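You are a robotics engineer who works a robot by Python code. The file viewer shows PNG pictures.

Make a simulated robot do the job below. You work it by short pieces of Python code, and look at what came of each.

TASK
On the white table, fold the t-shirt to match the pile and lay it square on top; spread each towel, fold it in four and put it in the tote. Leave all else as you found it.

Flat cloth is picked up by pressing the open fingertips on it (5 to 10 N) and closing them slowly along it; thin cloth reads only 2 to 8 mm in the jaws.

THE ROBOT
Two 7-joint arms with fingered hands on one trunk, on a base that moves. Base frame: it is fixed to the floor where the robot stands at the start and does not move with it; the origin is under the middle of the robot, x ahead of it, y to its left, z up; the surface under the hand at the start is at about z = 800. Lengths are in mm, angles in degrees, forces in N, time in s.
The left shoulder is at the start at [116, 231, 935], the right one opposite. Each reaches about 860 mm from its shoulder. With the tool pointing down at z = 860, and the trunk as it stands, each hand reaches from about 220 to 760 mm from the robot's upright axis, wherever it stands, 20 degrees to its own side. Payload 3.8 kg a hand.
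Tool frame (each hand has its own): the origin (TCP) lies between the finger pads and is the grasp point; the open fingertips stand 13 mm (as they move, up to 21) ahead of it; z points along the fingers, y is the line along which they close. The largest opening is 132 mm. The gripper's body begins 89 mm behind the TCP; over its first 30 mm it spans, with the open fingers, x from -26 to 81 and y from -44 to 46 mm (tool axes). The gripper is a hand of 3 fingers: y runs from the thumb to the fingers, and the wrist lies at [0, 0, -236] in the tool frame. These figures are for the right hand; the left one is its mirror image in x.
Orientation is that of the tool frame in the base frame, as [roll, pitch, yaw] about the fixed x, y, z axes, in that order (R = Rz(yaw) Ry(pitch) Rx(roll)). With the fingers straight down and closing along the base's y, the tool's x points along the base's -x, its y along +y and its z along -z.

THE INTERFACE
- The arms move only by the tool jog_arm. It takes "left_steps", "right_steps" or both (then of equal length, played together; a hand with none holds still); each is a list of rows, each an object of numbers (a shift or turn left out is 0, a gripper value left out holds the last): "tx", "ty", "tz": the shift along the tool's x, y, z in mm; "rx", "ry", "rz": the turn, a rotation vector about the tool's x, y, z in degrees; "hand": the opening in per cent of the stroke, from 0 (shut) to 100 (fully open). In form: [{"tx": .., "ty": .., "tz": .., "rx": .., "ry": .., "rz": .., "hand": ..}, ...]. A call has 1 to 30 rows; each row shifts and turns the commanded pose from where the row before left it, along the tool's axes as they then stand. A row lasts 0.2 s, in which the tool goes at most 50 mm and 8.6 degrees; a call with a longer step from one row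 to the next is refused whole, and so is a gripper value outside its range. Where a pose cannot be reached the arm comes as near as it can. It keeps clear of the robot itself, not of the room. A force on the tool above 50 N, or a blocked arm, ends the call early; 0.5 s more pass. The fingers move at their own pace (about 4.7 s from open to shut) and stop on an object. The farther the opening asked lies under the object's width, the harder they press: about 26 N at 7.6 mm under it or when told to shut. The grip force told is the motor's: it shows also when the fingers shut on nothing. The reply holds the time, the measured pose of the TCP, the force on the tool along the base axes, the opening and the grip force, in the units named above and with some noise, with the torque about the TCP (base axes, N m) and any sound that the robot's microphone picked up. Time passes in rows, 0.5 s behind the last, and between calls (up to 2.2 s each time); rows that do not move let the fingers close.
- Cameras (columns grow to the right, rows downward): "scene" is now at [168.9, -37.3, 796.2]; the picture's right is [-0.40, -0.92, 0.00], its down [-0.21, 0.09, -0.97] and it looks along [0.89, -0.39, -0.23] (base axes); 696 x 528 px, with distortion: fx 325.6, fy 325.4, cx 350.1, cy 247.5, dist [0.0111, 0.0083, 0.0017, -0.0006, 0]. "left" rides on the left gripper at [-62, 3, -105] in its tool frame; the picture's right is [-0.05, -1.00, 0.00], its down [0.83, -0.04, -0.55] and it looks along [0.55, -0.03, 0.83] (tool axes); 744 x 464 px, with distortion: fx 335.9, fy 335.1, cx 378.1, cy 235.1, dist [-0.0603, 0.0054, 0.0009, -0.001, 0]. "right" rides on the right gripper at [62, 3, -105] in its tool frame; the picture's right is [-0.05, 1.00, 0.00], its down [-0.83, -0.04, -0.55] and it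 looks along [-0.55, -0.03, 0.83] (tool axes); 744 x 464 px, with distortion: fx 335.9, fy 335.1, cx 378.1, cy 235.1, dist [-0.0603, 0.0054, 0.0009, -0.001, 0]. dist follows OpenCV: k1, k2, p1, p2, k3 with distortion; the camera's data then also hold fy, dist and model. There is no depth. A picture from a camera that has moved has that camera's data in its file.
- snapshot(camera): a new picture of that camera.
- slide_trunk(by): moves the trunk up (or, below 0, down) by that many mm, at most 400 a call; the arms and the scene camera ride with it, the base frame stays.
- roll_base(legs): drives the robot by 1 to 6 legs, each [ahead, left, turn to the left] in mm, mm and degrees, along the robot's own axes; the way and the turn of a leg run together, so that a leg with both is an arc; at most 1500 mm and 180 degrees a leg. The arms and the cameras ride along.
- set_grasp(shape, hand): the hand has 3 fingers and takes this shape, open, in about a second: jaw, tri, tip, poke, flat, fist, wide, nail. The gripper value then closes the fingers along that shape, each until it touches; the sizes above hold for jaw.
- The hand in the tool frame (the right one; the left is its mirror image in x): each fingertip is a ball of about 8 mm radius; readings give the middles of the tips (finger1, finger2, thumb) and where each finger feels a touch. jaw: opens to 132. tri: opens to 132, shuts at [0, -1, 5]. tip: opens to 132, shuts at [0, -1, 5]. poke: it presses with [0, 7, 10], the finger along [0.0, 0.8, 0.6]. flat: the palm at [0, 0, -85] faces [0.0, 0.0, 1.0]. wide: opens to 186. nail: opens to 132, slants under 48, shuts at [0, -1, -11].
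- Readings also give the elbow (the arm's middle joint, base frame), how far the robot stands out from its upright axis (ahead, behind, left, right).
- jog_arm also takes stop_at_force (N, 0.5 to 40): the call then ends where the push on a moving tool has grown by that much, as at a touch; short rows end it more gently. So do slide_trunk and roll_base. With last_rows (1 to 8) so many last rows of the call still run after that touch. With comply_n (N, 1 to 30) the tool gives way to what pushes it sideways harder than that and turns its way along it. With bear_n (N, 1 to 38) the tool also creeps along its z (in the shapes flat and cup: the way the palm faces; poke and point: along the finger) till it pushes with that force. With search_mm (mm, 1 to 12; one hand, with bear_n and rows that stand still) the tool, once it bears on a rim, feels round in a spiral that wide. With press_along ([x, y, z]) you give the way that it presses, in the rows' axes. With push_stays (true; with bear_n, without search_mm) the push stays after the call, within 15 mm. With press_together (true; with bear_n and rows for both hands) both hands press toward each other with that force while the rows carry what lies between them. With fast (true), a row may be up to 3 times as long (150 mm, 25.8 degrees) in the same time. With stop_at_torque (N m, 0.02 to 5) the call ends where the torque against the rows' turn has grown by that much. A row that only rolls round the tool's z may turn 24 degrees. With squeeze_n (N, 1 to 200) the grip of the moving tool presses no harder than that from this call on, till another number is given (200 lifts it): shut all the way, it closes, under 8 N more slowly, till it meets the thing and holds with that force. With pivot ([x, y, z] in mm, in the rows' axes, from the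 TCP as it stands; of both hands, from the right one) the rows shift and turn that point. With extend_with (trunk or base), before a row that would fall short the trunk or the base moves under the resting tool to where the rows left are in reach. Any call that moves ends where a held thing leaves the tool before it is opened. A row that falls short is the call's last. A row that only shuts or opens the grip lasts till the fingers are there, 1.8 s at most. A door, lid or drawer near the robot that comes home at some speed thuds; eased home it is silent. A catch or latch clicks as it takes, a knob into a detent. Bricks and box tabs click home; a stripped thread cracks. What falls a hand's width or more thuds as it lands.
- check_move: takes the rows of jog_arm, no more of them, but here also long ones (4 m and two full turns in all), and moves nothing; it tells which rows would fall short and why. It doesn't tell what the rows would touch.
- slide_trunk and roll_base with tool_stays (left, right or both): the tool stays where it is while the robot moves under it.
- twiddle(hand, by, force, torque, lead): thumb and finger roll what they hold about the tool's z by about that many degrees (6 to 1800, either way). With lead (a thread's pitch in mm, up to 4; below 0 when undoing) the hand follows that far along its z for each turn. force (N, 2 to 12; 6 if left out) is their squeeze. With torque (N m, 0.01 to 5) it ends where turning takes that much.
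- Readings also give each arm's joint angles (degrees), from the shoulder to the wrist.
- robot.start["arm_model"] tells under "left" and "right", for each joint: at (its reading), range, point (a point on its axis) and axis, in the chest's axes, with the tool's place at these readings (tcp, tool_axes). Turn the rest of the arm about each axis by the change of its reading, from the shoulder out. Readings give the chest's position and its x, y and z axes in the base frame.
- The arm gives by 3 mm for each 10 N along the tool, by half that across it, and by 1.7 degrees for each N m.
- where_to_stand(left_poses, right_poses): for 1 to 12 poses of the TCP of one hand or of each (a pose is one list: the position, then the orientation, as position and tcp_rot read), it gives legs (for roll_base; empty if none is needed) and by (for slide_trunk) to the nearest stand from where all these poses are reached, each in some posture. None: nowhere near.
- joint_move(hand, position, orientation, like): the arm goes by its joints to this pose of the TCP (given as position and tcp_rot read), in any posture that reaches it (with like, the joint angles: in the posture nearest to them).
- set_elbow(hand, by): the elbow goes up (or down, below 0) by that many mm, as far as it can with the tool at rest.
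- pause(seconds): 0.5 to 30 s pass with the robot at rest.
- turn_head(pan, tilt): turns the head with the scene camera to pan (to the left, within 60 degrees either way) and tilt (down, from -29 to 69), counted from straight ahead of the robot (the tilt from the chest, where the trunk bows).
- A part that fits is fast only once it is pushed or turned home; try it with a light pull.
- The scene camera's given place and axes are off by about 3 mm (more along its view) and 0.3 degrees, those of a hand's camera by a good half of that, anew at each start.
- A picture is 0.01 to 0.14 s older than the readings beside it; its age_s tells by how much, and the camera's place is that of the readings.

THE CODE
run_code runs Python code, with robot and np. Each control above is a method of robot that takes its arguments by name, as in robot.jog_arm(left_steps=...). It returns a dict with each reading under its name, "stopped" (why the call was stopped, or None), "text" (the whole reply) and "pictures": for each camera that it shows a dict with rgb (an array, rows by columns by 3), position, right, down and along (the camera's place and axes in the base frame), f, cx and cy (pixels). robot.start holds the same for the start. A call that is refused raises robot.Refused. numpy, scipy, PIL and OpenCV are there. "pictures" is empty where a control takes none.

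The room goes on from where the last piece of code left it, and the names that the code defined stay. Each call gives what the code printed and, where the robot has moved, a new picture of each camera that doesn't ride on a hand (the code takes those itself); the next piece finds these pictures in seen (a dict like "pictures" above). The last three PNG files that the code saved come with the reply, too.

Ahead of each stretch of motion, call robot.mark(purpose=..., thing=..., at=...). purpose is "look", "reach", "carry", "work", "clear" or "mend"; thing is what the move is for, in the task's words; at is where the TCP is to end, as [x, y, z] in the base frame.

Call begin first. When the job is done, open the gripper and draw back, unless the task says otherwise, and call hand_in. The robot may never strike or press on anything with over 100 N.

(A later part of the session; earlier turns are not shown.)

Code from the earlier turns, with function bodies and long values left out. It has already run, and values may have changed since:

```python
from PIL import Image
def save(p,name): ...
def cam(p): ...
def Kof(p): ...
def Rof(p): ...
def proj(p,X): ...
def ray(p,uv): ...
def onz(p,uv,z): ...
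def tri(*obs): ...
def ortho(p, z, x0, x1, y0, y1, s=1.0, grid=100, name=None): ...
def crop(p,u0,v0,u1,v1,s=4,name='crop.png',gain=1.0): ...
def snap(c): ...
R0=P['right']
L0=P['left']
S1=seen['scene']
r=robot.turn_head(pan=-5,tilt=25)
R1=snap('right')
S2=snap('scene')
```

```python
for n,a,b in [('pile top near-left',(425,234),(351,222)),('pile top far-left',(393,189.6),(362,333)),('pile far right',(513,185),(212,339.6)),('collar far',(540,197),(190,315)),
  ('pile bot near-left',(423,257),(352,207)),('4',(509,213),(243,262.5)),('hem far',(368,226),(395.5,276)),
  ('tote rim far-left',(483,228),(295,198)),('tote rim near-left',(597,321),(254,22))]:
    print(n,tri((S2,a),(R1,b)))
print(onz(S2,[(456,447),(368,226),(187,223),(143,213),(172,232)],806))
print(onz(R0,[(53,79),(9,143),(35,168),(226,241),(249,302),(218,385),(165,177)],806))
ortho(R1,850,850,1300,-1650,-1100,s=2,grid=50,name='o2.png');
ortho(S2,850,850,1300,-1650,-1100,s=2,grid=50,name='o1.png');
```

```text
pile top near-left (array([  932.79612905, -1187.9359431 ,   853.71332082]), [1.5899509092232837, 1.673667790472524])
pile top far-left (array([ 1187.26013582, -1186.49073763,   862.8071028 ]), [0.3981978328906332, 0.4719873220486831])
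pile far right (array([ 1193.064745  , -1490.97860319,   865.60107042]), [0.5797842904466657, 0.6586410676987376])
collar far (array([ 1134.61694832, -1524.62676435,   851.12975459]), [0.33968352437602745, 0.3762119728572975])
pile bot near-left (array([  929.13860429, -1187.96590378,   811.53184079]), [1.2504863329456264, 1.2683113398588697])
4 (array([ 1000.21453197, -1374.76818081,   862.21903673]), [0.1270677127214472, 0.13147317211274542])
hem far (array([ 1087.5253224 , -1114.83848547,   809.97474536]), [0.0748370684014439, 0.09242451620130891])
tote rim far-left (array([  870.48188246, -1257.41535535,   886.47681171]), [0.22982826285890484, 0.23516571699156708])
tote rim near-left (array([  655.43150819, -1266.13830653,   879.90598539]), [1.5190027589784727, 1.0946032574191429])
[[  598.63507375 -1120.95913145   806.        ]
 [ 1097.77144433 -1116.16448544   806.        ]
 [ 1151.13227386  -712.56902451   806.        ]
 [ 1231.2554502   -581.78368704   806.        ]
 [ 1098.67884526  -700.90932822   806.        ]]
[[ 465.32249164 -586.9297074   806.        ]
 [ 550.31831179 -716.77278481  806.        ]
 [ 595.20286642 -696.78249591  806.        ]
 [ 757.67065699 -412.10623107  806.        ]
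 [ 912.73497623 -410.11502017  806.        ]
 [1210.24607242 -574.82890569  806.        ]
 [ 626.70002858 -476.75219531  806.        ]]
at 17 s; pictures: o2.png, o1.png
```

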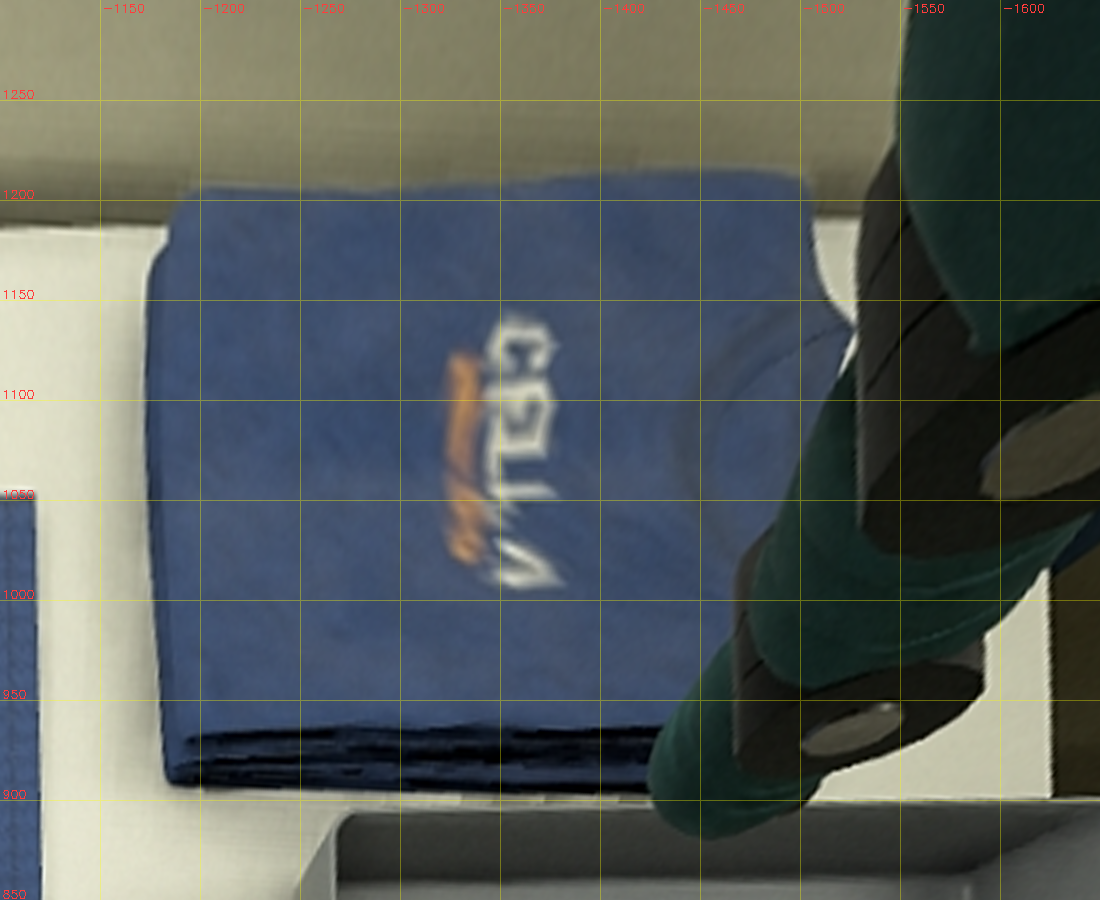

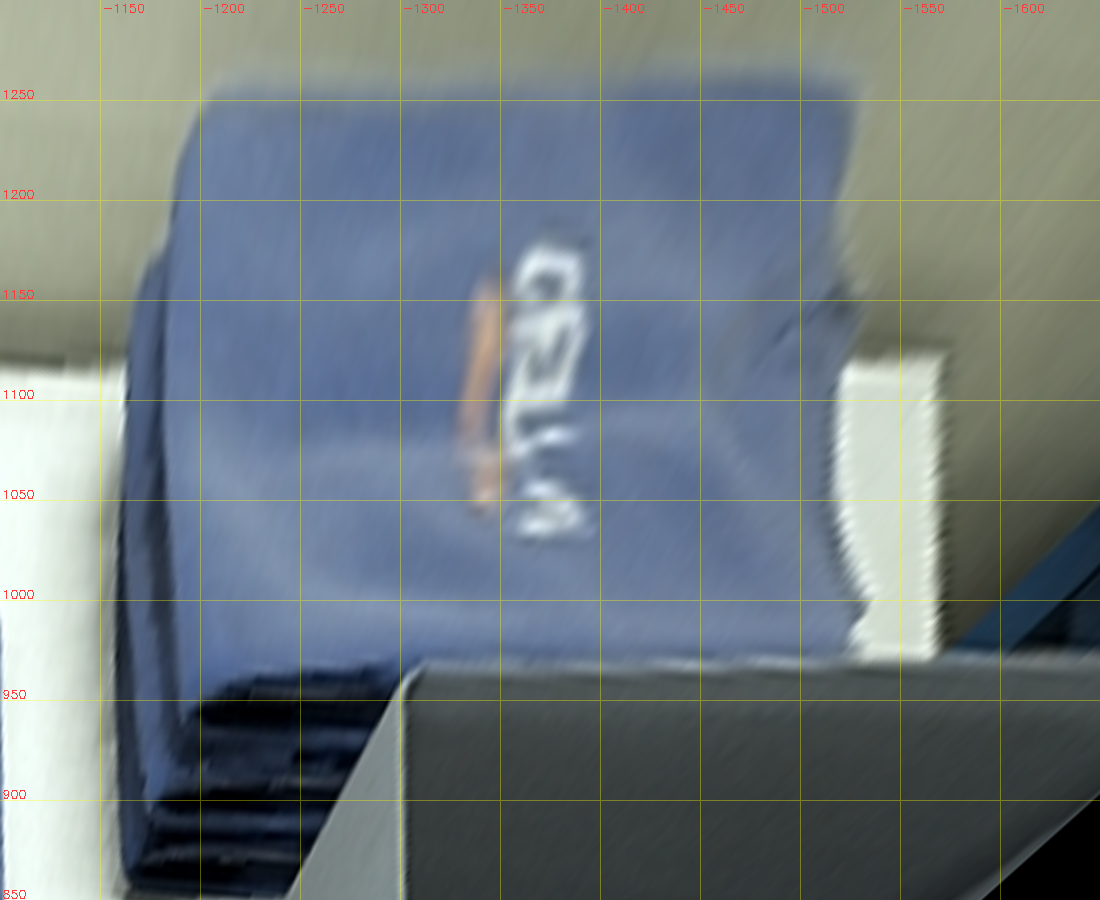

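```python
from scipy.spatial.transform import Rotation as Rot, Slerp
def R_rpy(a): return Rot.from_euler('xyz',a,degrees=True).as_matrix()
def rpy(R): return Rot.from_matrix(R).as_euler('xyz',degrees=True)
def Rv(ax,d): 
    ax=np.asarray(ax,float); return Rot.from_rotvec(ax/np.linalg.norm(ax)*np.radians(d)).as_matrix()
X_,Y_,Z_=np.eye(3)
def down(yaw):
    # tool straight down, tool +y (thumb->fingers) pointing at azimuth yaw (deg from base +x)
    y=np.array([np.cos(np.radians(yaw)),np.sin(np.radians(yaw)),0]); z=-Z_
    return np.c_[np.cross(y,z),y,z]
def pose6(p,R): return [float(v) for v in list(p)+list(rpy(R))]
ST=r
for x in (1060,1090,1120,1150,1180):
    print(x,robot.where_to_stand(right_poses=[pose6([x,-1250,820],down(90))])['text'].replace('\n',' '))
for yl in (0,180):
  for yr in (0,180):
    print(yl,yr,robot.where_to_stand(left_poses=[pose6([968,-450,820],down(yl))],right_poses=[pose6([974,-1098,820],down(yr))])['text'].replace('\n',' '))
print(ST['text'])
```

```text
1060 legs: [[75.0, -150.0, 0.0], [0.0, 0.0, 60.0]] by: -100.0
1090 legs: [[75.0, -150.0, 0.0], [0.0, 0.0, 60.0]] by: -100.0
1120 legs: [[75.0, -150.0, 0.0], [0.0, 0.0, 60.0]] by: -100.0
1150 legs: None by: None
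1180 legs: None by: None
0 0 legs: [[150.0, 225.0, 0.0]] by: 0.0
0 180 legs: [[150.0, 225.0, 0.0]] by: 0.0
180 0 legs: [[150.0, 225.0, 0.0]] by: 0.0
180 180 legs: [[150.0, 225.0, 0.0]] by: 0.0
clock: 17.1
left_position: [697.7, -810.9, 1221.1]
left_tcp_rot: [-179.9, -0.1, 179.9]
left_ft_force: [0.1, 0.1, 0.2]
left_ft_torque: [0.0, 0.01, 0.0]
left_grip_width: 131.8
left_finger_force: 0.1
left_shape: jaw
left_fingertips: [[-12.0, 74.3, 5.3], [11.9, 74.0, 4.6], [-0.4, -75.0, 4.3]]
left_joint angles: [111.6, 60.2, -61.6, 81.9, -71.1, 115.0, -37.3]
left_elbow: [515.0, -616.0, 1322.9]
right_position: [720.5, -1135.9, 1203.1]
right_tcp_rot: [179.6, -0.1, -179.6]
right_ft_force: [-0.2, 0.0, 0.0]
right_ft_torque: [-0.01, -0.03, 0.0]
right_grip_width: 131.8
right_finger_force: 0.1
right_shape: jaw
right_fingertips: [[11.6, 73.8, 4.8], [-12.1, 74.5, 4.8], [0.1, -75.1, 3.4]]
right_joint angles: [109.9, 47.2, -57.6, 75.0, 102.8, -115.2, -33.0]
right_elbow: [553.1, -1345.9, 1306.0]
trunk travel left (down, up): [-475.0, 6.0]
robot x, y, heading: [232.2, -1010.2, 0.3]
stands out: [550.0, 280.0, 470.0, 410.0]
chest position: [220.7, -1012.3, 1178.5]
chest axes: [[0.9882, 0.0023, -0.153], [-0.0023, 1.0, 0.0], [0.153, 0.0004, 0.9882]]
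head pan, tilt: [-5.0, 25.1]
at 17 s; pictures: scene
```

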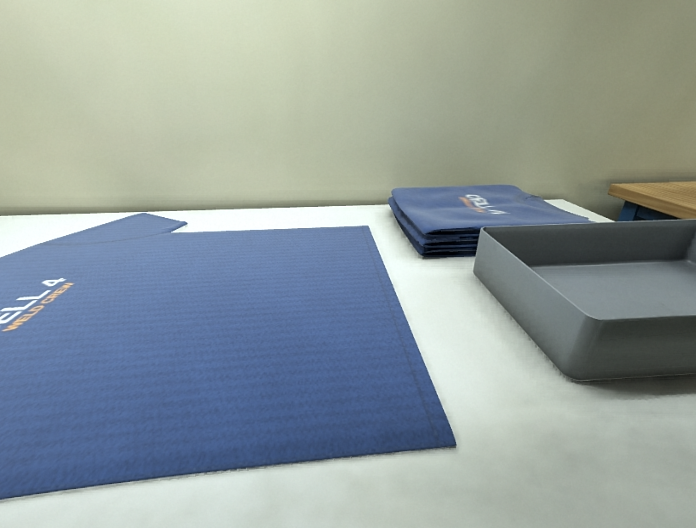

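```python
from scipy.optimize import least_squares
AM=robot.start['arm_model']
def _rod(a,t):
    K=np.array([[0,-a[2],a[1]],[a[2],0,-a[0]],[-a[1],a[0],0]]);return np.eye(3)+np.sin(t)*K+(1-np.cos(t))*K@K
AX={h:[np.array(a)/np.linalg.norm(a) for a in AM[h]['axis']] for h in AM}
PT={h:np.array(AM[h]['point']) for h in AM}
def fk_c(h,q,full=False):
    m=AM[h];R=np.eye(3);t=np.zeros(3);pts=[]
    for i in range(7):
        pts.append(R@PT[h][i]+t)
        Ri=_rod(AX[h][i],np.radians(q[i]-m['at'][i]));ti=PT[h][i]-Ri@PT[h][i]
        t=R@ti+t;R=R@Ri
    T=np.array(m['tool_axes']).T
    if full: return R@np.array(m['tcp'])+t,R@T,np.array(pts)
    return R@np.array(m['tcp'])+t,R@T
def chest_of(s): return np.array(s['chest position']),np.array(s['chest axes']).T
def fk(h,q,ch):
    p,R=fk_c(h,q);return ch[1]@p+ch[0],ch[1]@R
for h in('left','right'):
    p,R=fk(h,ST[h+'_joint angles'],chest_of(ST));print(p,rpy(R),ST[h+'_position'])
CH=[(921.6,70.4,37.3),(1178.6,-12,8.8)]
def chest_model(x,y,hd,z):
    c=np.array(sorted(CH));dx=np.interp(z,c[:,0],c[:,1]);b=np.interp(z,c[:,0],c[:,2])
    Rz=Rv(Z_,hd) if hd else np.eye(3)
    return np.array([x,y,z])+Rz@np.array([dx,0,0]),Rz@Rv(Y_,b)
def ik(h,p,R,ch,q0,marg=2,w=0.02):
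    lo,hi=np.array(AM[h]['range']).T;lo=lo+marg;hi=hi-marg
    pc=ch[1].T@(np.asarray(p,float)-ch[0]);Rc=ch[1].T@R
    q0=np.clip(q0,lo+1e-3,hi-1e-3)
    def f(q):
        a,B=fk_c(h,q)
        return np.r_[a-pc,Rot.from_matrix(B@Rc.T).as_rotvec()*200,w*(q-q0)]
    s=least_squares(f,q0,bounds=(lo,hi),max_nfev=60,xtol=1e-4,ftol=1e-5)
    e=s.fun
    return s.x,np.linalg.norm(e[:3]),np.degrees(np.linalg.norm(e[3:6])/200)
np.set_printoptions(precision=1,suppress=True,linewidth=160)
for bx in (300,340):
 for z in (1000,1080,1150,1178):
  ch=chest_model(bx,-775,0,z)
  for h,p in(('left',[968,-450,820]),('right',[974,-1098,820])):
    for yaw in (0,180):
        q,e,a=ik(h,p,down(yaw),ch,np.array(ST[h+'_joint angles']))
        print(bx,z,h,yaw,q,round(e,1),round(a,1))
```

```text
[ 697.94248217 -811.2856443  1221.46096986] [-1.79850317e+02  4.93603926e-02  1.79940166e+02] [697.7, -810.9, 1221.1]
[  720.51742262 -1136.23557125  1203.22387376] [ 1.79601525e+02 -9.16004153e-02 -1.79579907e+02] [720.5, -1135.9, 1203.1]
300 1000 left 0 [ 111.3   58.5  -69.1   51.1  -89.7   95.5 -162.2] 0.0 0.0
300 1000 left 180 [111.3  58.5 -69.1  51.  -89.7  95.5  17.8] 0.0 0.0
300 1000 right 0 [109.6  55.9 -63.   47.9  85.2 -97.8  16.3] 0.0 0.0
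300 1000 right 180 [ 110.4   56.2  -65.3   47.9   86.9  -97.  -163.6] 0.0 0.0
300 1080 left 0 [  98.5   46.2  -72.4   35.1  -89.5   86.6 -170. ] 0.6 0.2
300 1080 left 180 [ 99.   45.9 -73.9  34.  -88.2  86.3   9.3] 0.0 0.0
300 1080 right 0 [ 98.7  42.5 -68.5  28.   86.8 -87.8   6.4] 0.0 0.0
300 1080 right 180 [  98.8   45.3  -72.5   33.8   90.1  -86.1 -170. ] 2.4 0.9
300 1150 left 0 [  86.5   38.6  -75.6   29.4  -89.6   75.9 -170. ] 11.6 4.3
300 1150 left 180 [ 88.8  30.6 -78.3  11.  -84.1  77.1  -2.2] 8.1 2.7
300 1150 right 0 [ 87.6  29.8 -62.1  10.9  79.9 -78.   -2. ] 10.6 3.5
300 1150 right 180 [  86.8   37.9  -75.7   28.4   90.2  -75.4 -170. ] 13.7 5.0
300 1178 left 0 [  81.8   35.5  -77.1   27.1  -89.5   71.4 -170. ] 17.4 6.2
300 1178 left 180 [ 83.1  28.5 -72.9  10.9 -89.6  73.   -1.9] 14.8 4.8
300 1178 right 0 [ 82.2  27.9 -61.7  10.9  79.1 -73.4  -1.7] 17.3 5.6
300 1178 right 180 [  82.    34.8  -77.    26.2   90.2  -70.8 -170. ] 19.5 6.9
340 1000 left 0 [ 106.7   66.7  -65.2   68.4  -88.9   96.1 -153.6] 0.0 0.0
340 1000 left 180 [107.2  66.9 -66.1  68.5 -88.4  95.7  26.3] 0.0 0.0
340 1000 right 0 [104.1  64.2 -59.   66.2  86.8 -99.   25.5] 0.0 0.0
340 1000 right 180 [ 105.1   64.7  -61.    66.2   88.1  -98.1 -154.5] 0.0 0.0
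340 1080 left 0 [  94.4   57.3  -70.9   58.   -89.4   86.2 -158.7] 0.0 0.0
340 1080 left 180 [ 94.5  57.3 -71.2  58.  -89.1  86.   21.3] 0.0 0.0
340 1080 right 0 [ 92.2  54.8 -64.5  55.3  85.8 -89.   20.1] 0.0 0.0
340 1080 right 180 [  93.2   55.2  -66.8   55.3   87.5  -88.  -159.8] 0.0 0.0
340 1150 left 0 [  84.4   44.4  -74.6   40.   -88.8   79.1 -167.4] 0.0 0.0
340 1150 left 180 [ 84.6  44.4 -75.2  40.  -88.3  78.9  12.6] 0.0 0.0
340 1150 right 0 [ 83.7  41.6 -69.2  35.5  86.6 -80.9  10.5] 0.0 0.0
340 1150 right 180 [  84.    41.7  -70.6   35.5   87.8  -80.5 -169.5] 0.0 0.0
340 1178 left 0 [  80.1   39.   -74.8   33.   -89.7   75.9 -170. ] 2.9 1.1
340 1178 left 180 [ 81.3  35.6 -76.3  25.2 -87.   76.6   5.1] 0.0 0.0
340 1178 right 0 [ 82.4  29.2 -70.6  12.1  88.6 -77.7  -1.6] 0.3 0.1
340 1178 right 180 [  80.4   38.1  -74.9   31.7   90.1  -75.4 -170. ] 4.7 1.8
at 17 s; pictures: none, as the robot has not moved
```

```python
def brief(s):
    out=f"t={s['clock']} stopped={s['stopped']} base={s['robot x, y, heading']} chest={s['chest position']} bow={np.degrees(np.arcsin(-s['chest axes'][0][2])):.1f}\n"
    for h in('left','right'):
        out+=f" {h}: p={s[h+'_position']} rot={s[h+'_tcp_rot']} F={s[h+'_ft_force']} w={s[h+'_grip_width']} gf={s[h+'_finger_force']} q={s[h+'_joint angles']}\n"
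    known=('clock','left_','right_','trunk travel','robot x','stands out','chest ','head pan')
    ex=[l for l in s['text'].split('\n') if not l.startswith(known) or 'touch' in l]
    print(out+(' | '.join(ex)))
robot.mark(purpose="reach", thing="t-shirt", at=[815,-900,1103])
ST=robot.slide_trunk(by=-100);brief(ST)
ST=robot.roll_base(legs=[[92,238,0]]);brief(ST);print(ST['stands out'])
R2=snap('right');L2=snap('left');S3=snap('scene')
save(R2,'right.png');save(L2,'left.png')
ortho(R2,808,400,1300,-1300,-300,s=1.2,name='o2.png');
```

```text
t=18.9 stopped=None base=[232.1, -1010.2, 0.3] chest=[273.4, -1012.2, 1073.8] bow=26.8
 left: p=[697.3, -810.7, 1122.4] rot=[-179.9, 0.2, 180.0] F=[0.3, -0.3, 0.0] w=131.8 gf=0.1 q=[133.6, 70.8, -64.0, 94.0, -64.0, 115.3, -28.6]
 right: p=[720.0, -1136.0, 1104.5] rot=[179.6, -0.3, -179.6] F=[-0.1, 0.3, -0.1] w=131.8 gf=0.1 q=[129.7, 57.2, -58.8, 88.2, 110.4, -115.5, -22.6]

t=21.4 stopped=None base=[323.5, -776.0, 0.6] chest=[366.1, -771.8, 1073.7] bow=26.9
 left: p=[789.6, -570.2, 1120.5] rot=[-179.9, 0.0, -179.9] F=[0.3, 0.0, 0.4] w=131.8 gf=0.0 q=[133.4, 70.8, -64.0, 94.2, -63.9, 115.2, -28.5]
 right: p=[813.0, -895.5, 1103.1] rot=[179.7, -0.2, -179.5] F=[-0.3, 0.5, 0.1] w=131.8 gf=0.0 q=[129.6, 57.2, -58.8, 88.3, 110.3, -115.4, -22.6]

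[560.0, 280.0, 490.0, 430.0]
at 21 s; pictures: scene, right.png, left.png, o2.png
```

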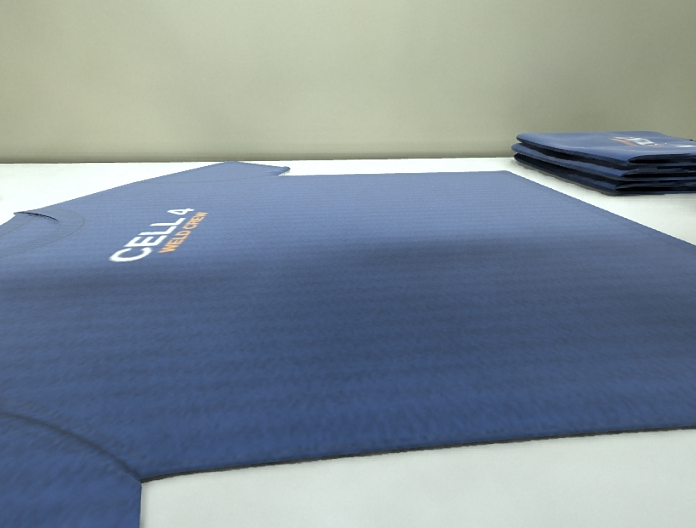

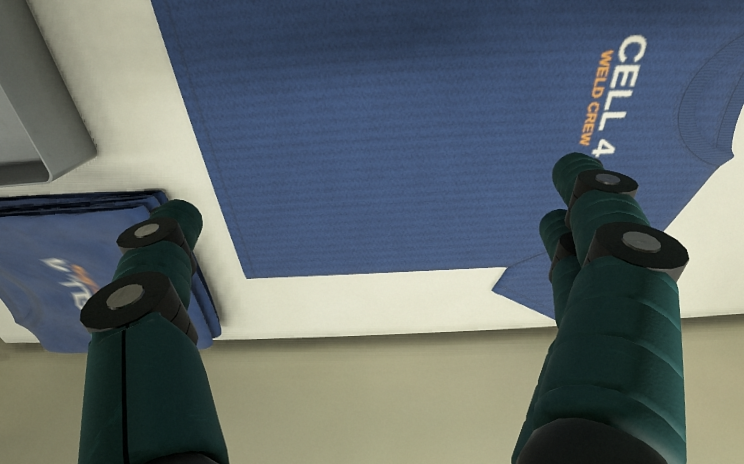

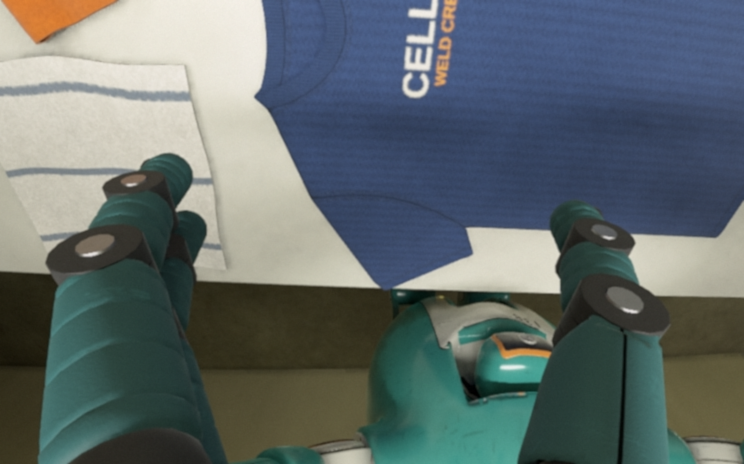

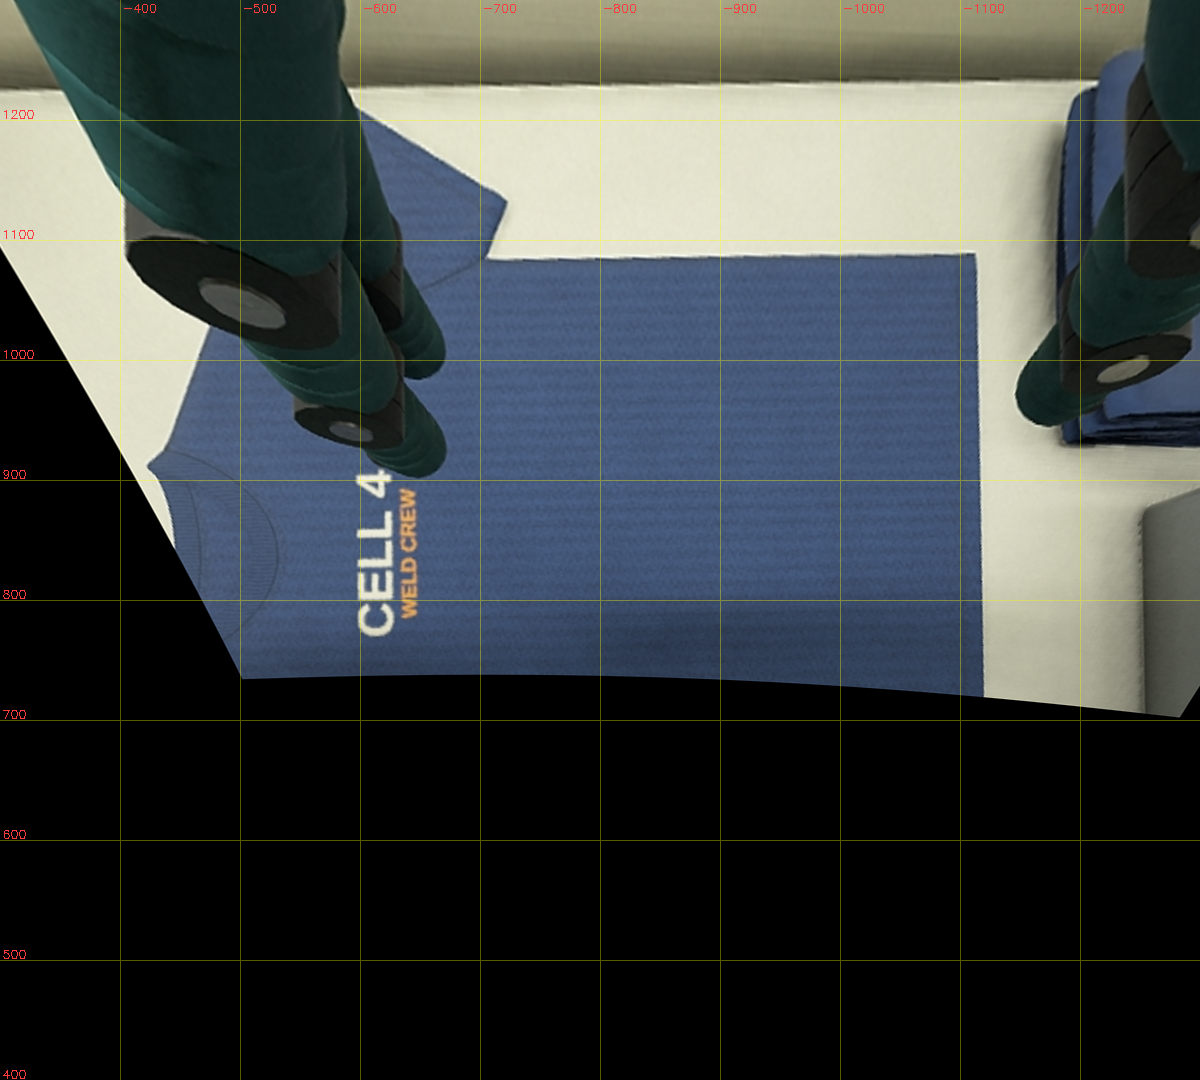

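```python
CH.append((1073.8,42,26.8))
print('hem far',tri((R2,(246,278.5)),(R1,(395.5,276))))
print('hem far',tri((R2,(246,278.5)),(S3,(506,171))))
print('hem near',tri((L2,(718,237)),(S2,(456,447))))
print('sleeve near tip',tri((L2,(387,289)),(R0,(53,79))))
print('armpit near',tri((L2,(467,227)),(S3,(141,481))))
print('collar near',tri((L2,(254,96)),(R0,(226,241))))
print('collar far',tri((R2,(733,157)),(R0,(249,302))))
print('collar far',tri((R2,(733,157)),(S3,(13,212))))
ortho(L2,806,400,1000,-1200,-200,s=1.2,name='o1.png');
crop(S3,0,190,130,280,6,'crop.png',1.3);
```

```text
hem far (array([ 1091.9, -1114.8,   804.6]), [0.09111322530977319, 0.04829374651379061])
hem far (array([ 1087.5, -1113.7,   808.9]), [0.9260859201401916, 0.854637630532029])
hem near (array([  599.7, -1122.6,   808.2]), [2.216876409151005, 3.611739735822198])
sleeve near tip (array([ 463.3, -599.7,  798.9]), [3.1610887363210094, 4.792221679159521])
armpit near (array([ 592.5, -711.3,  805.6]), [1.259778029497246, 6.6763390490998775])
collar near (array([ 762.8, -418.9,  796.1]), [1.6015182642411316, 1.0060579276224335])
collar far (array([ 916.5, -413. ,  800.7]), [0.7474305155241963, 0.5337428520861284])
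collar far (array([ 912.6, -419.8,  807.2]), [1.249097437964226, 1.651316898322243])
at 21 s; pictures: o1.png, crop.png
```

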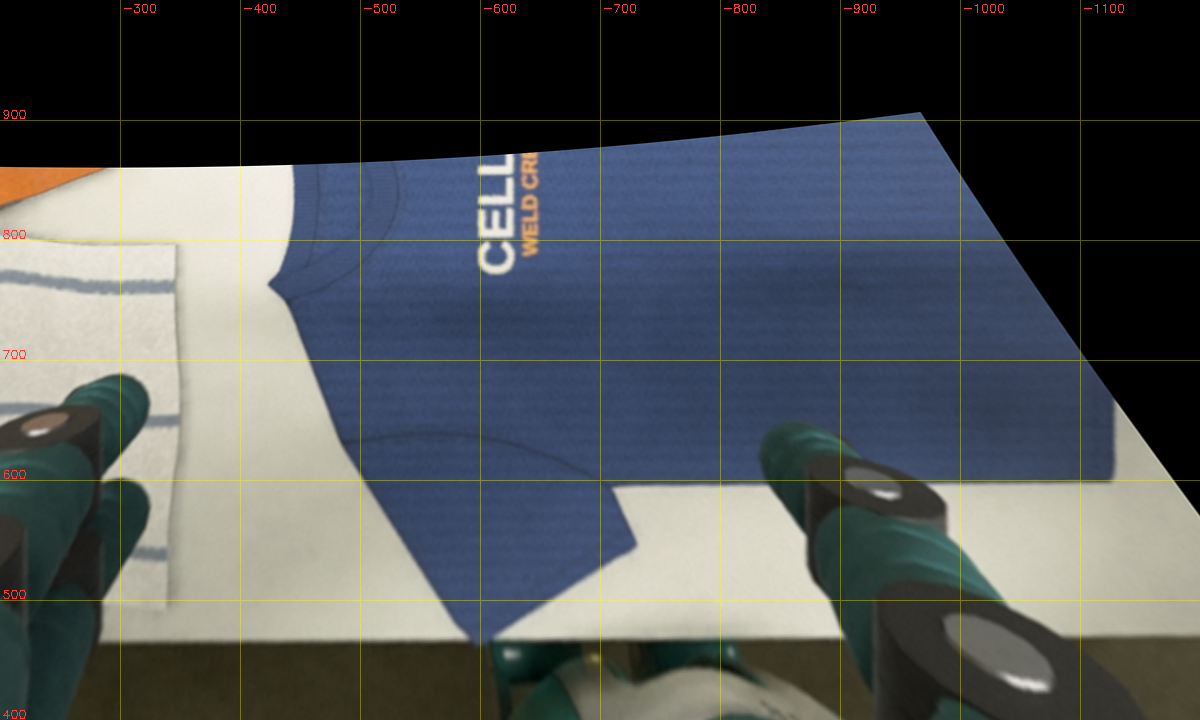

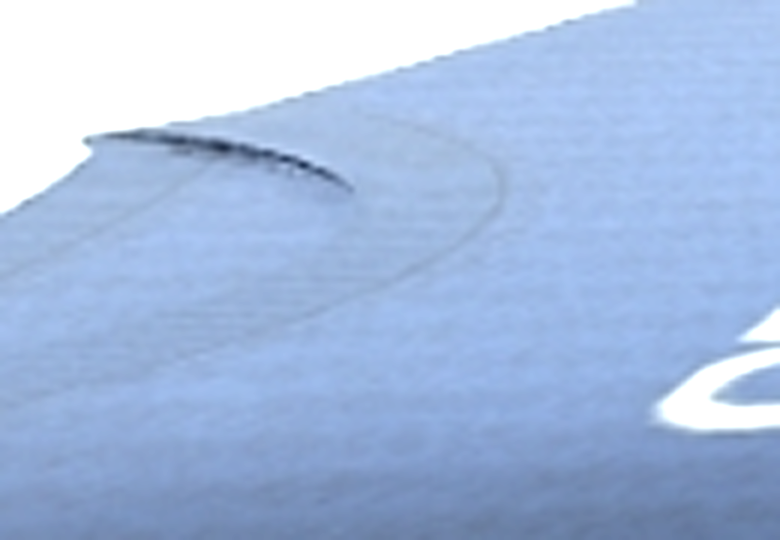

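```python
def Rt(yaw,tilt=0,az=0):
    # tool down with fingers side at azimuth yaw, then leaned by tilt so that it points toward azimuth az
    d=np.array([np.cos(np.radians(az)),np.sin(np.radians(az)),0])
    return (Rv(np.cross(d,Z_),tilt) if tilt else np.eye(3))@down(yaw)
def simpath(h,wps,ch,q0=None,n=4,show=True):
    q=np.array(ST[h+'_joint angles'] if q0 is None else q0,float);prev=None;worst=0
    for p,R in wps:
        p=np.array(p,float)
        if prev is not None:
            sl=Slerp([0,1],Rot.from_matrix([prev[1],R]))
            for t in np.linspace(0,1,n+1)[1:-1]:
                q,e,a=ik(h,prev[0]*(1-t)+p*t,sl(t).as_matrix(),ch,q);worst=max(worst,e)
        q,e,a=ik(h,p,R,ch,q);worst=max(worst,e)
        if show: print(' ',h,p,q,round(e,1),round(a,1))
        prev=(p,R)
    return q,worst
ch=chest_of(ST)
for h,y,yaws in(('left',-475,(180,)),('right',-1093,(180,0))):
  for yaw in yaws:
    print(h,yaw)
    w=[(ST[h+'_position'],R_rpy(ST[h+'_tcp_rot'])),([970,y,815],Rt(yaw)),([980,y,1000],Rt(yaw,25)),([1030,y,1200],Rt(yaw,50)),([1070,y,1340],Rt(yaw,65)),([950,y,1240],Rt(yaw,60)),([830,y,1100],Rt(yaw,50)),([720,y,970],Rt(yaw,40)),([590,y,830],Rt(yaw,30))]
    simpath(h,w,ch)
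```

```text
left 180
  left [ 789.6 -570.2 1120.5] [136.7  71.7 -68.9  94.3 -62.5 113.  -29.7] 0.0 0.0
  left [ 970. -475.  815.] [109.2  59.6 -85.6  62.  -80.5  80.7  25.5] 0.0 0.0
  left [ 980. -475. 1000.] [122.4  76.9 -79.8  87.2 -90.4  77.   38.9] 0.0 0.0
  left [1030. -475. 1200.] [ 135.3   75.6  -74.3   79.2 -100.2   73.8   35.8] 0.0 0.0
  left [1070. -475. 1340.] [ 144.1   66.   -72.2   58.3 -105.4   67.8   25.8] 0.0 0.0
  left [ 950. -475. 1240.] [ 139.    89.   -72.2  102.5 -104.5   73.9   47.7] 0.0 0.0
  left [ 830. -475. 1100.] [ 133.6  107.   -75.1  134.2 -100.7   73.8   61.8] 0.0 0.0
  left [ 720. -475.  970.] [ 47.4 145.  -16.1 142.  -75.3  35.4  54.8] 25.7 8.6
  left [ 590. -475.  830.] [ 19.4 145.  -34.1 142.  -34.    9.6  -8.2] 69.4 22.9
right 180
  right [ 813.  -895.5 1103.1] [ 132.1   58.5  -63.1   88.5  112.2 -113.   -23.6] 0.0 0.0
  right [  970. -1093.   815.] [ 101.    60.9  -70.5   61.2   90.5  -86.7 -156.8] 0.0 0.0
  right [  980. -1093.  1000.] [ 110.2   77.9  -62.7   86.3   84.5  -83.1 -144.7] 0.0 0.0
  right [ 1030. -1093.  1200.] [ 124.5   76.   -57.6   78.3   74.4  -79.4 -148.7] 0.0 0.0
  right [ 1070. -1093.  1340.] [ 136.9   66.2  -56.9   57.3   67.3  -72.6 -159.2] 0.0 0.0
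  right [  950. -1093.  1240.] [ 124.9   90.3  -54.9  101.4   74.2  -77.4 -137.2] 0.0 0.0
  right [  830. -1093.  1100.] [ 116.2  112.   -58.8  132.8   82.   -70.5 -123.2] 0.0 0.0
  right [  720. -1093.   970.] [  55.9  145.   -28.8  142.   106.1  -33.4 -133.8] 23.9 8.0
  right [  590. -1093.   830.] [  24.4  143.6  -40.   142.   125.6  -10.9 -170. ] 68.5 20.4
right 0
  right [ 813.  -895.5 1103.1] [ 132.1   58.5  -63.1   88.5  112.2 -113.   -23.6] 0.0 0.0
  right [  970. -1093.   815.] [104.2  61.6 -77.3  61.3  94.8 -83.8  23.1] 0.0 0.0
  right [  980. -1093.  1000.] [115.1  79.  -70.2  86.5  87.3 -80.   35.6] 0.0 0.0
  right [ 1030. -1093.  1200.] [128.7  77.3 -64.7  78.5  77.4 -76.6  32. ] 0.0 0.0
  right [ 1070. -1093.  1340.] [139.6  67.4 -63.2  57.5  71.  -70.4  21.8] 0.0 0.0
  right [  950. -1093.  1240.] [130.5  91.5 -62.4 101.6  75.6 -75.   43.5] 0.0 0.0
  right [  830. -1093.  1100.] [123.5 111.9 -66.2 133.1  81.5 -70.8  56.8] 0.0 0.0
  right [  720. -1093.   970.] [ 55.9 145.  -28.8 142.  106.1 -33.4  46.1] 24.0 8.0
  right [  590. -1093.   830.] [ 28.  145.  -48.1 142.  162.  -10.  -32.1] 63.7 21.0
at 21 s; pictures: none, as the robot has not moved
```

```python
from scipy.interpolate import PchipInterpolator, CubicSpline
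HAND={'left':100.,'right':100.}
def cur(h): return np.array(ST[h+'_position'],float),R_rpy(ST[h+'_tcp_rot'])
def plan(W,v=40,w=7.5,ease=True,nmin=2):
    # W: {hand:[(p,R,hand%)...]} same number of waypoints; None keeps the value before
    K={}
    for h,wp in W.items():
        p,R=cur(h);g=HAND[h];L=[(p,R,g)]
        for e in wp:
            e=tuple(e)+(None,)*(3-len(e))
            p=p if e[0] is None else np.array(e[0],float);R=R if e[1] is None else e[1];g=g if e[2] is None else e[2]
            L.append((p,R,g))
        K[h]=L
    n=len(next(iter(K.values())))
    seg=[]
    for i in range(n-1):
        c=1e-3
        for h,L in K.items():
            c=max(c,np.linalg.norm(L[i+1][0]-L[i][0])/v,np.degrees(Rot.from_matrix(L[i][1].T@L[i+1][1]).magnitude())/w)
        seg.append(c)
    t=np.r_[0,np.cumsum(seg)]
    F={h:(PchipInterpolator(t,np.array([e[0] for e in L])),Slerp(t,Rot.from_matrix([e[1] for e in L])),np.array([e[2] for e in L],float)) for h,L in K.items()}
    # re-time by the true step size
    tt=np.linspace(0,t[-1],400);cost=np.zeros(399)
    for h,(fp,fr,g) in F.items():
        P_=fp(tt);Rr=fr(tt)
        cost=np.maximum(cost,np.maximum(np.linalg.norm(np.diff(P_,axis=0),axis=1)/v,np.degrees((Rr[:-1].inv()*Rr[1:]).magnitude())/w))
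    s=np.r_[0,np.cumsum(cost+1e-9)];T=s[-1]
    N=max(nmin,int(np.ceil(T+(1.0 if ease else 0))))
    sp=np.ones(N)
    if ease and N>=3: sp[0]=sp[-1]=.5
    u=np.r_[0,np.cumsum(sp)];u=u/u[-1]*T
    ts=np.clip(np.interp(u,s,tt),0,t[-1])
    rows={}
    for h,(fp,fr,g) in F.items():
        P_=fp(ts);Rr=fr(ts).as_matrix();rr=[];last=HAND[h]
        for i in range(1,len(ts)):
            d=Rr[i-1].T@(P_[i]-P_[i-1]);rv=np.degrees(Rot.from_matrix(Rr[i-1].T@Rr[i]).as_rotvec())
            row=dict(zip(('tx','ty','tz','rx','ry','rz'),[round(float(x),3) for x in np.r_[d,rv]]))
            k=min(int(np.searchsorted(t,ts[i-1]+1e-9,side='right')),n-1)
            if g[k]!=last: row['hand']=float(g[k]);last=g[k]
            rr.append(row)
        rows[h]=rr
    return rows
def run(rows,quiet=False,**kw):
    global ST
    n=len(next(iter(rows.values())))
    for i in range(0,n,30):
        ST=robot.jog_arm(**{h+'_steps':rr[i:i+30] for h,rr in rows.items()},**kw)
        for h,rr in rows.items():
            for row in rr[i:i+30]:
                if 'hand' in row: HAND[h]=row['hand']
        if ST['stopped']: break
    if not quiet or ST['stopped']: brief(ST)
    return ST
def chk(rows):
    r=robot.check_move(**{h+'_steps':rr[:30] for h,rr in rows.items()})
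    print(len(next(iter(rows.values()))),'rows:',r['text']);return r
yL,yR=-476,-1093
rows=plan({'left':[([968,yL,865],Rt(180),42)],'right':[([973,yR,865],Rt(180),42)]})
chk(rows)
```

```text
13 rows: every row is in reach
left fingertips at the last pose, as now bent (base frame): [[893.0, -465.0, 861.0], [893.0, -489.0, 861.0], [1042.0, -477.0, 862.0]]
right fingertips at the last pose, as now bent (base frame): [[898.0, -1106.0, 860.0], [898.0, -1082.0, 860.0], [1047.0, -1093.0, 861.0]]
at 21 s; pictures: scene
```

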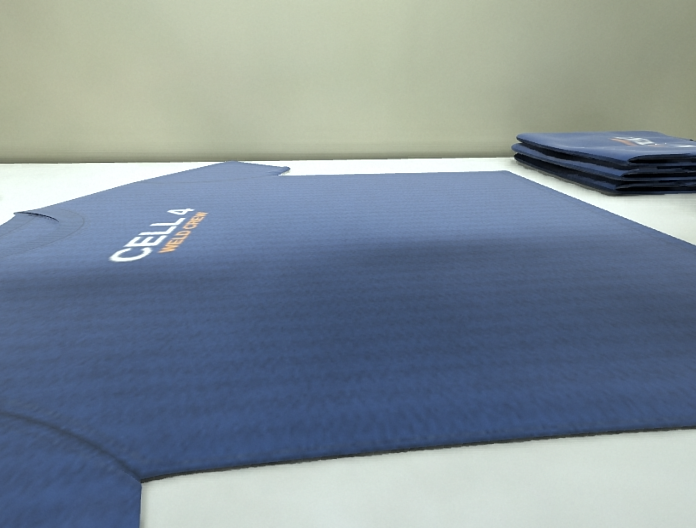

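```python
robot.mark(purpose="reach", thing="t-shirt", at=[973,yR,820])
run(rows)
print(ST['left_fingertips'],ST['right_fingertips'])
R3=snap('right');L3=snap('left')
save(R3,'right.png');save(L3,'left.png')
a=ortho(L3,806,850,1100,-600,-350,s=2.4,grid=50);b=ortho(R3,806,850,1100,-1220,-970,s=2.4,grid=50)
Image.fromarray(np.hstack([a,b])).save('o1.png')
```

```text
t=24.7 stopped=None base=[323.3, -776.5, 0.6] chest=[365.2, -774.3, 1073.0] bow=26.9
 left: p=[966.8, -477.5, 865.3] rot=[-180.0, 0.0, -90.2] F=[0.1, -0.1, 0.1] w=55.4 gf=0.1 q=[114.7, 61.6, -86.8, 63.2, -78.0, 84.9, 25.5]
 right: p=[972.3, -1093.9, 864.7] rot=[-179.9, 0.0, -90.0] F=[-0.2, 0.2, 0.2] w=54.4 gf=0.1 q=[109.2, 62.4, -77.0, 60.3, 96.1, -88.9, -157.5]
left joints allow a turn about the tool's z of: [190.0, -150.0] | right joints allow a turn about the tool's z of: [330.0, -10.0]
[[-12.2, 36.1, 4.9], [11.9, 36.0, 5.2], [0.3, -37.0, 4.0]] [[12.7, 35.4, 4.7], [-11.5, 34.8, 4.9], [-0.6, -37.1, 4.6]]
at 25 s; pictures: scene, right.png, left.png, o1.png
```

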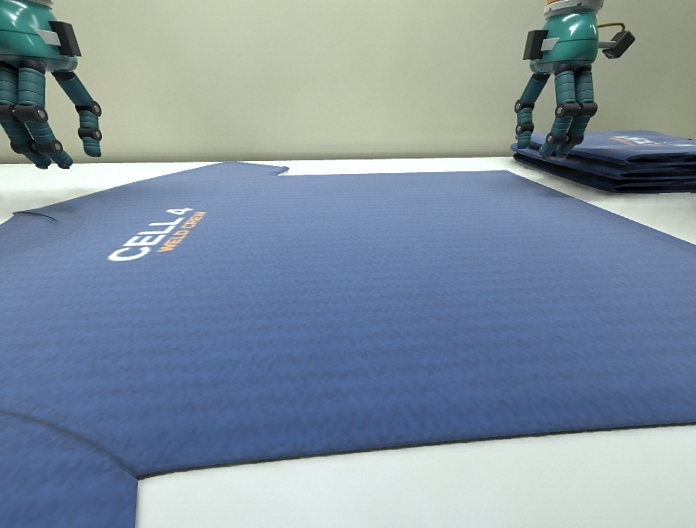

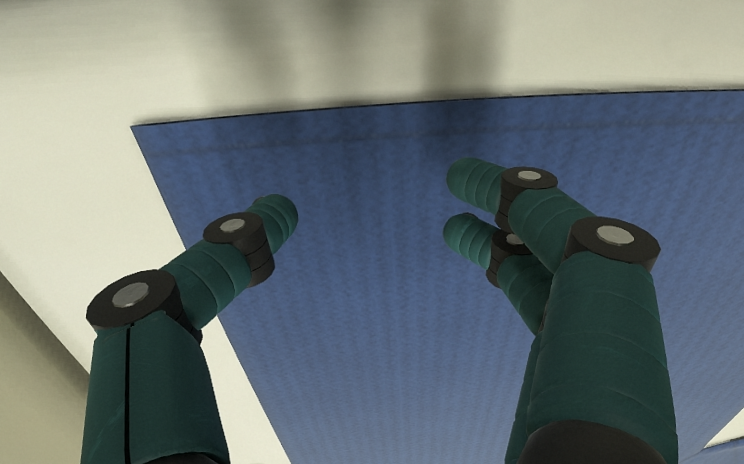

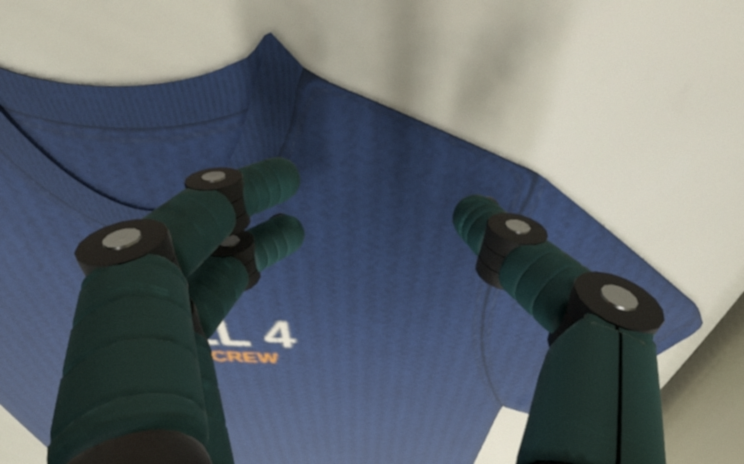

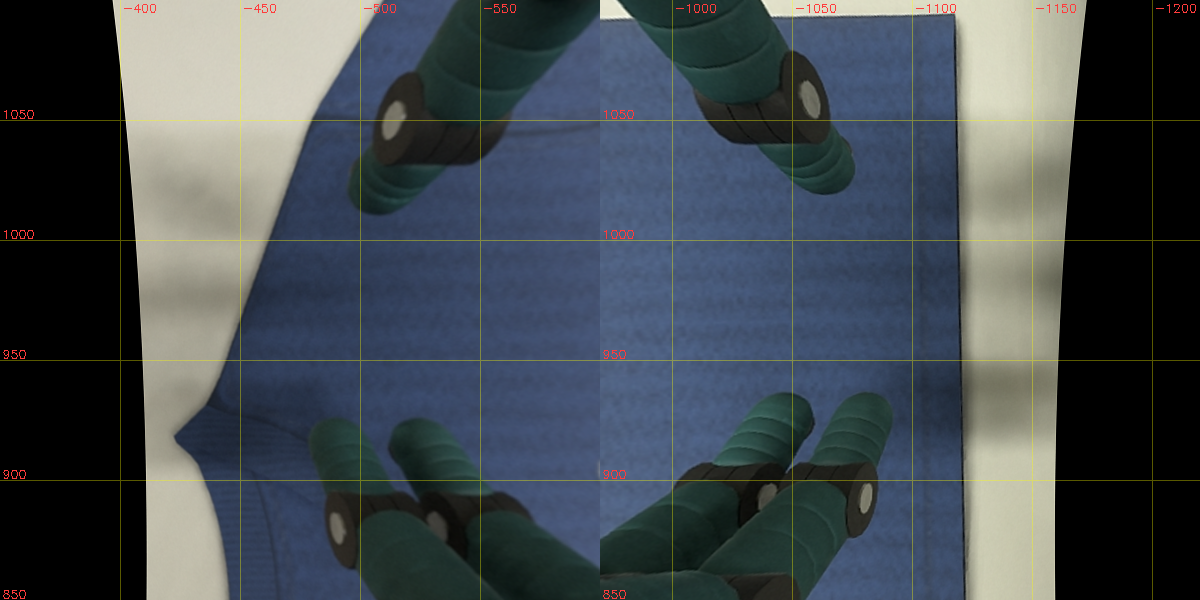

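```python
run(plan({'left':[([970,-477,828],Rt(180))],'right':[([976,-1096,828],Rt(180))]},v=20),quiet=True)
robot.mark(purpose="work", thing="t-shirt", at=[976,-1096,818])
run({'left':[{}]*7,'right':[{}]*7},bear_n=7)
print(ST['text'])
```

```text
t=27.7 stopped=None base=[323.3, -776.5, 0.6] chest=[364.2, -774.0, 1073.2] bow=26.8
 left: p=[969.6, -477.1, 815.8] rot=[179.9, -0.1, -89.7] F=[0.1, 0.3, 7.8] w=55.4 gf=0.0 q=[110.0, 59.3, -87.2, 61.1, -79.1, 80.3, 25.1]
 right: p=[975.5, -1096.0, 812.4] rot=[-180.0, 0.0, -90.0] F=[0.7, -0.1, 7.4] w=54.7 gf=0.2 q=[104.1, 59.9, -76.7, 57.9, 94.3, -84.3, -158.6]
left joints allow a turn about the tool's z of: [190.0, -150.0] | right joints allow a turn about the tool's z of: [330.0, -10.0]
clock: 27.7
left_position: [969.6, -477.1, 815.8]
left_tcp_rot: [179.9, -0.1, -89.7]
left_ft_force: [0.1, 0.3, 7.8]
left_mean force: [0.0, 0.09, 2.9]
left_ft_torque: [0.0, 0.24, -0.01]
left_grip_width: 55.4
left_finger_force: 0.0
left_shape: jaw
left_fingertips: [[-11.4, 34.8, 5.2], [12.3, 34.9, 5.1], [0.3, -37.0, 4.0]]
left_joint angles: [110.0, 59.3, -87.2, 61.1, -79.1, 80.3, 25.1]
left_elbow: [692.0, -378.9, 1097.1]
right_position: [975.5, -1096.0, 812.4]
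right_tcp_rot: [-180.0, 0.0, -90.0]
right_ft_force: [0.7, -0.1, 7.4]
right_mean force: [0.21, 0.21, 2.06]
right_ft_torque: [-0.04, 0.21, 0.01]
right_grip_width: 54.7
right_finger_force: 0.2
right_shape: jaw
right_fingertips: [[12.7, 35.4, 4.7], [-11.5, 34.8, 4.9], [-0.6, -37.1, 4.6]]
right_joint angles: [104.1, 59.9, -76.7, 57.9, 94.3, -84.3, -158.6]
right_elbow: [689.8, -1176.9, 1076.1]
left joints allow a turn about the tool's z of: [190.0, -150.0]
right joints allow a turn about the tool's z of: [330.0, -10.0]
trunk travel left (down, up): [-375.0, 107.0]
robot x, y, heading: [323.3, -776.5, 0.6]
stands out: [720.0, 280.0, 470.0, 470.0]
chest position: [364.2, -774.0, 1073.2]
chest axes: [[0.8924, 0.0034, -0.4513], [-0.0039, 1.0, 0.0], [0.4513, 0.0017, 0.8924]]
head pan, tilt: [-5.0, 25.1]
at 28 s; pictures: scene
```

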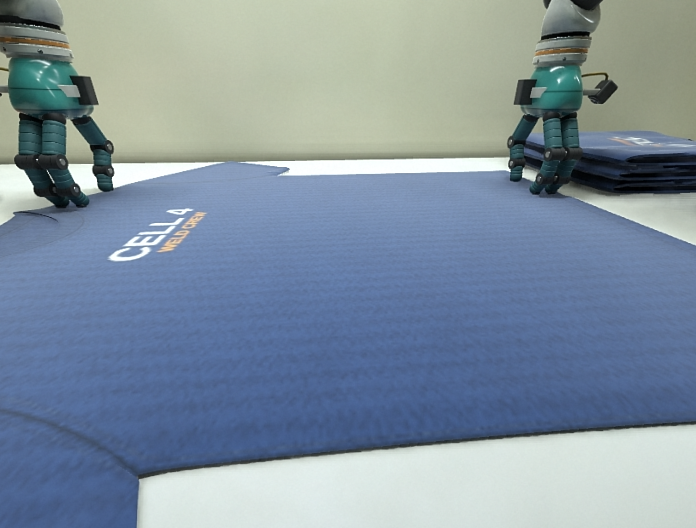

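```python
run({'left':[{'rx':-1.0},{},{}],'right':[{'rx':-0.9},{},{}]},bear_n=7,quiet=True)
print(ST['left_ft_torque'],ST['right_ft_torque'],ST['left_ft_force'],ST['right_ft_force'])
cl=[{'hand':float(g)} for g in np.linspace(38,0,10)]+[{},{}]
run({'left':cl,'right':cl},bear_n=7)
print(ST['left_ft_torque'],ST['right_ft_torque'],ST['left_fingertips'],ST['right_fingertips'])
R4=snap('right');L4=snap('left')
save(R4,'right.png');save(L4,'left.png')
```

```text
[0.03, 0.16, -0.01] [-0.06, 0.12, 0.01] [0.9, 0.5, 6.6] [0.8, -0.1, 5.1]
t=34.3 stopped=None base=[323.3, -776.5, 0.6] chest=[364.0, -774.1, 1073.1] bow=26.8
 left: p=[969.6, -477.6, 814.1] rot=[179.0, -0.1, -89.7] F=[-1.3, -0.2, 7.0] w=7.8 gf=26.2 q=[109.9, 58.3, -87.1, 59.4, -78.8, 81.1, 24.3]
 right: p=[975.0, -1095.5, 810.5] rot=[179.1, 0.1, -90.0] F=[-0.6, 0.1, 7.4] w=10.2 gf=25.8 q=[104.0, 59.0, -76.3, 56.4, 94.4, -85.1, -159.4]
left joints allow a turn about the tool's z of: [190.0, -150.0] | right joints allow a turn about the tool's z of: [330.0, -10.0]
[0.03, 0.03, -0.01] [-0.04, 0.05, 0.01] [[-12.3, 7.4, 2.8], [11.5, 6.8, 3.2], [0.0, -7.3, 2.2]] [[11.9, 10.6, 3.2], [-12.0, 8.9, 2.3], [-0.6, -8.1, 0.6]]
at 34 s; pictures: scene, right.png, left.png
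```

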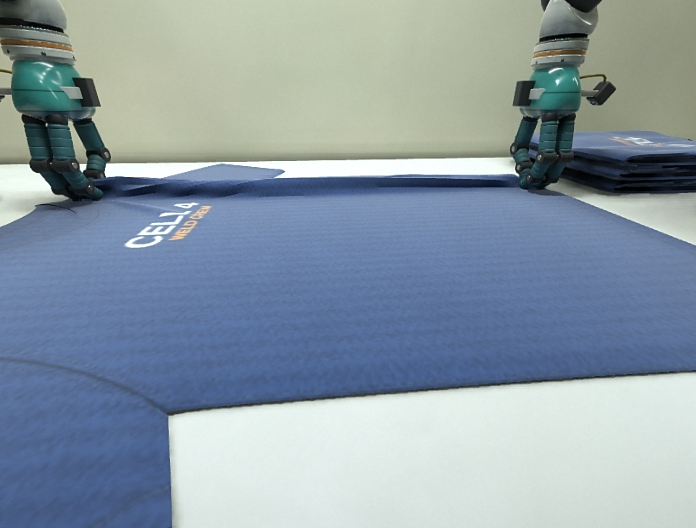

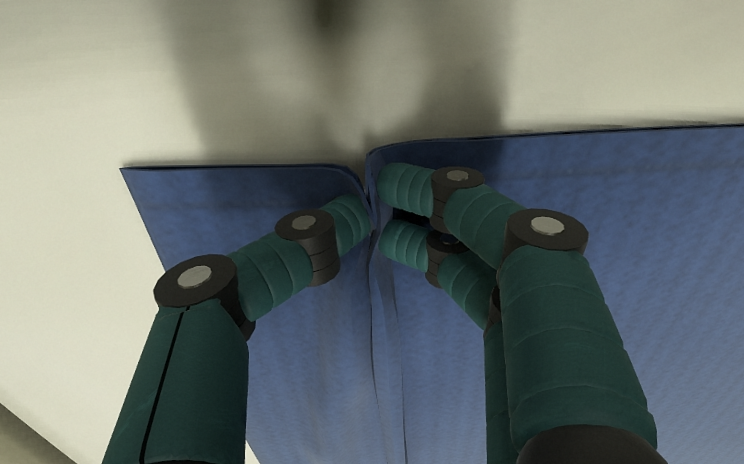

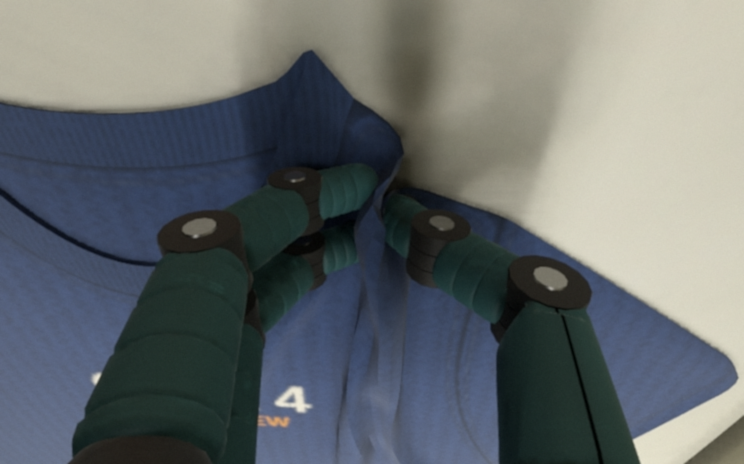

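```python
yL,yR=-477,-1096
robot.mark(purpose="work", thing="t-shirt", at=[985,yR,980])
run(plan({'left':[([970,yL,860],Rt(180,2)),([975,yL,980],Rt(180,20))],'right':[([975,yR,857],Rt(180,2)),([980,yR,977],Rt(180,20))]},v=25))
R4=snap('right');L4=snap('left')
save(R4,'right.png');save(L4,'left.png')
```

```text
t=37.0 stopped=None base=[323.3, -776.5, 0.6] chest=[365.0, -774.1, 1073.8] bow=26.8
 left: p=[975.8, -476.5, 975.2] rot=[-160.1, 0.2, -90.1] F=[-0.2, -1.2, -0.7] w=7.4 gf=26.5 q=[121.3, 74.7, -81.4, 83.7, -87.6, 78.5, 36.6]
 right: p=[981.3, -1096.2, 973.5] rot=[-160.4, 0.0, -89.9] F=[0.2, 0.8, -0.5] w=8.8 gf=25.7 q=[112.8, 75.4, -69.6, 81.0, 88.6, -82.9, -147.5]
left joints allow a turn about the tool's z of: [200.0, -130.0] | right joints allow a turn about the tool's z of: [320.0, -20.0]
at 37 s; pictures: scene, right.png, left.png
```

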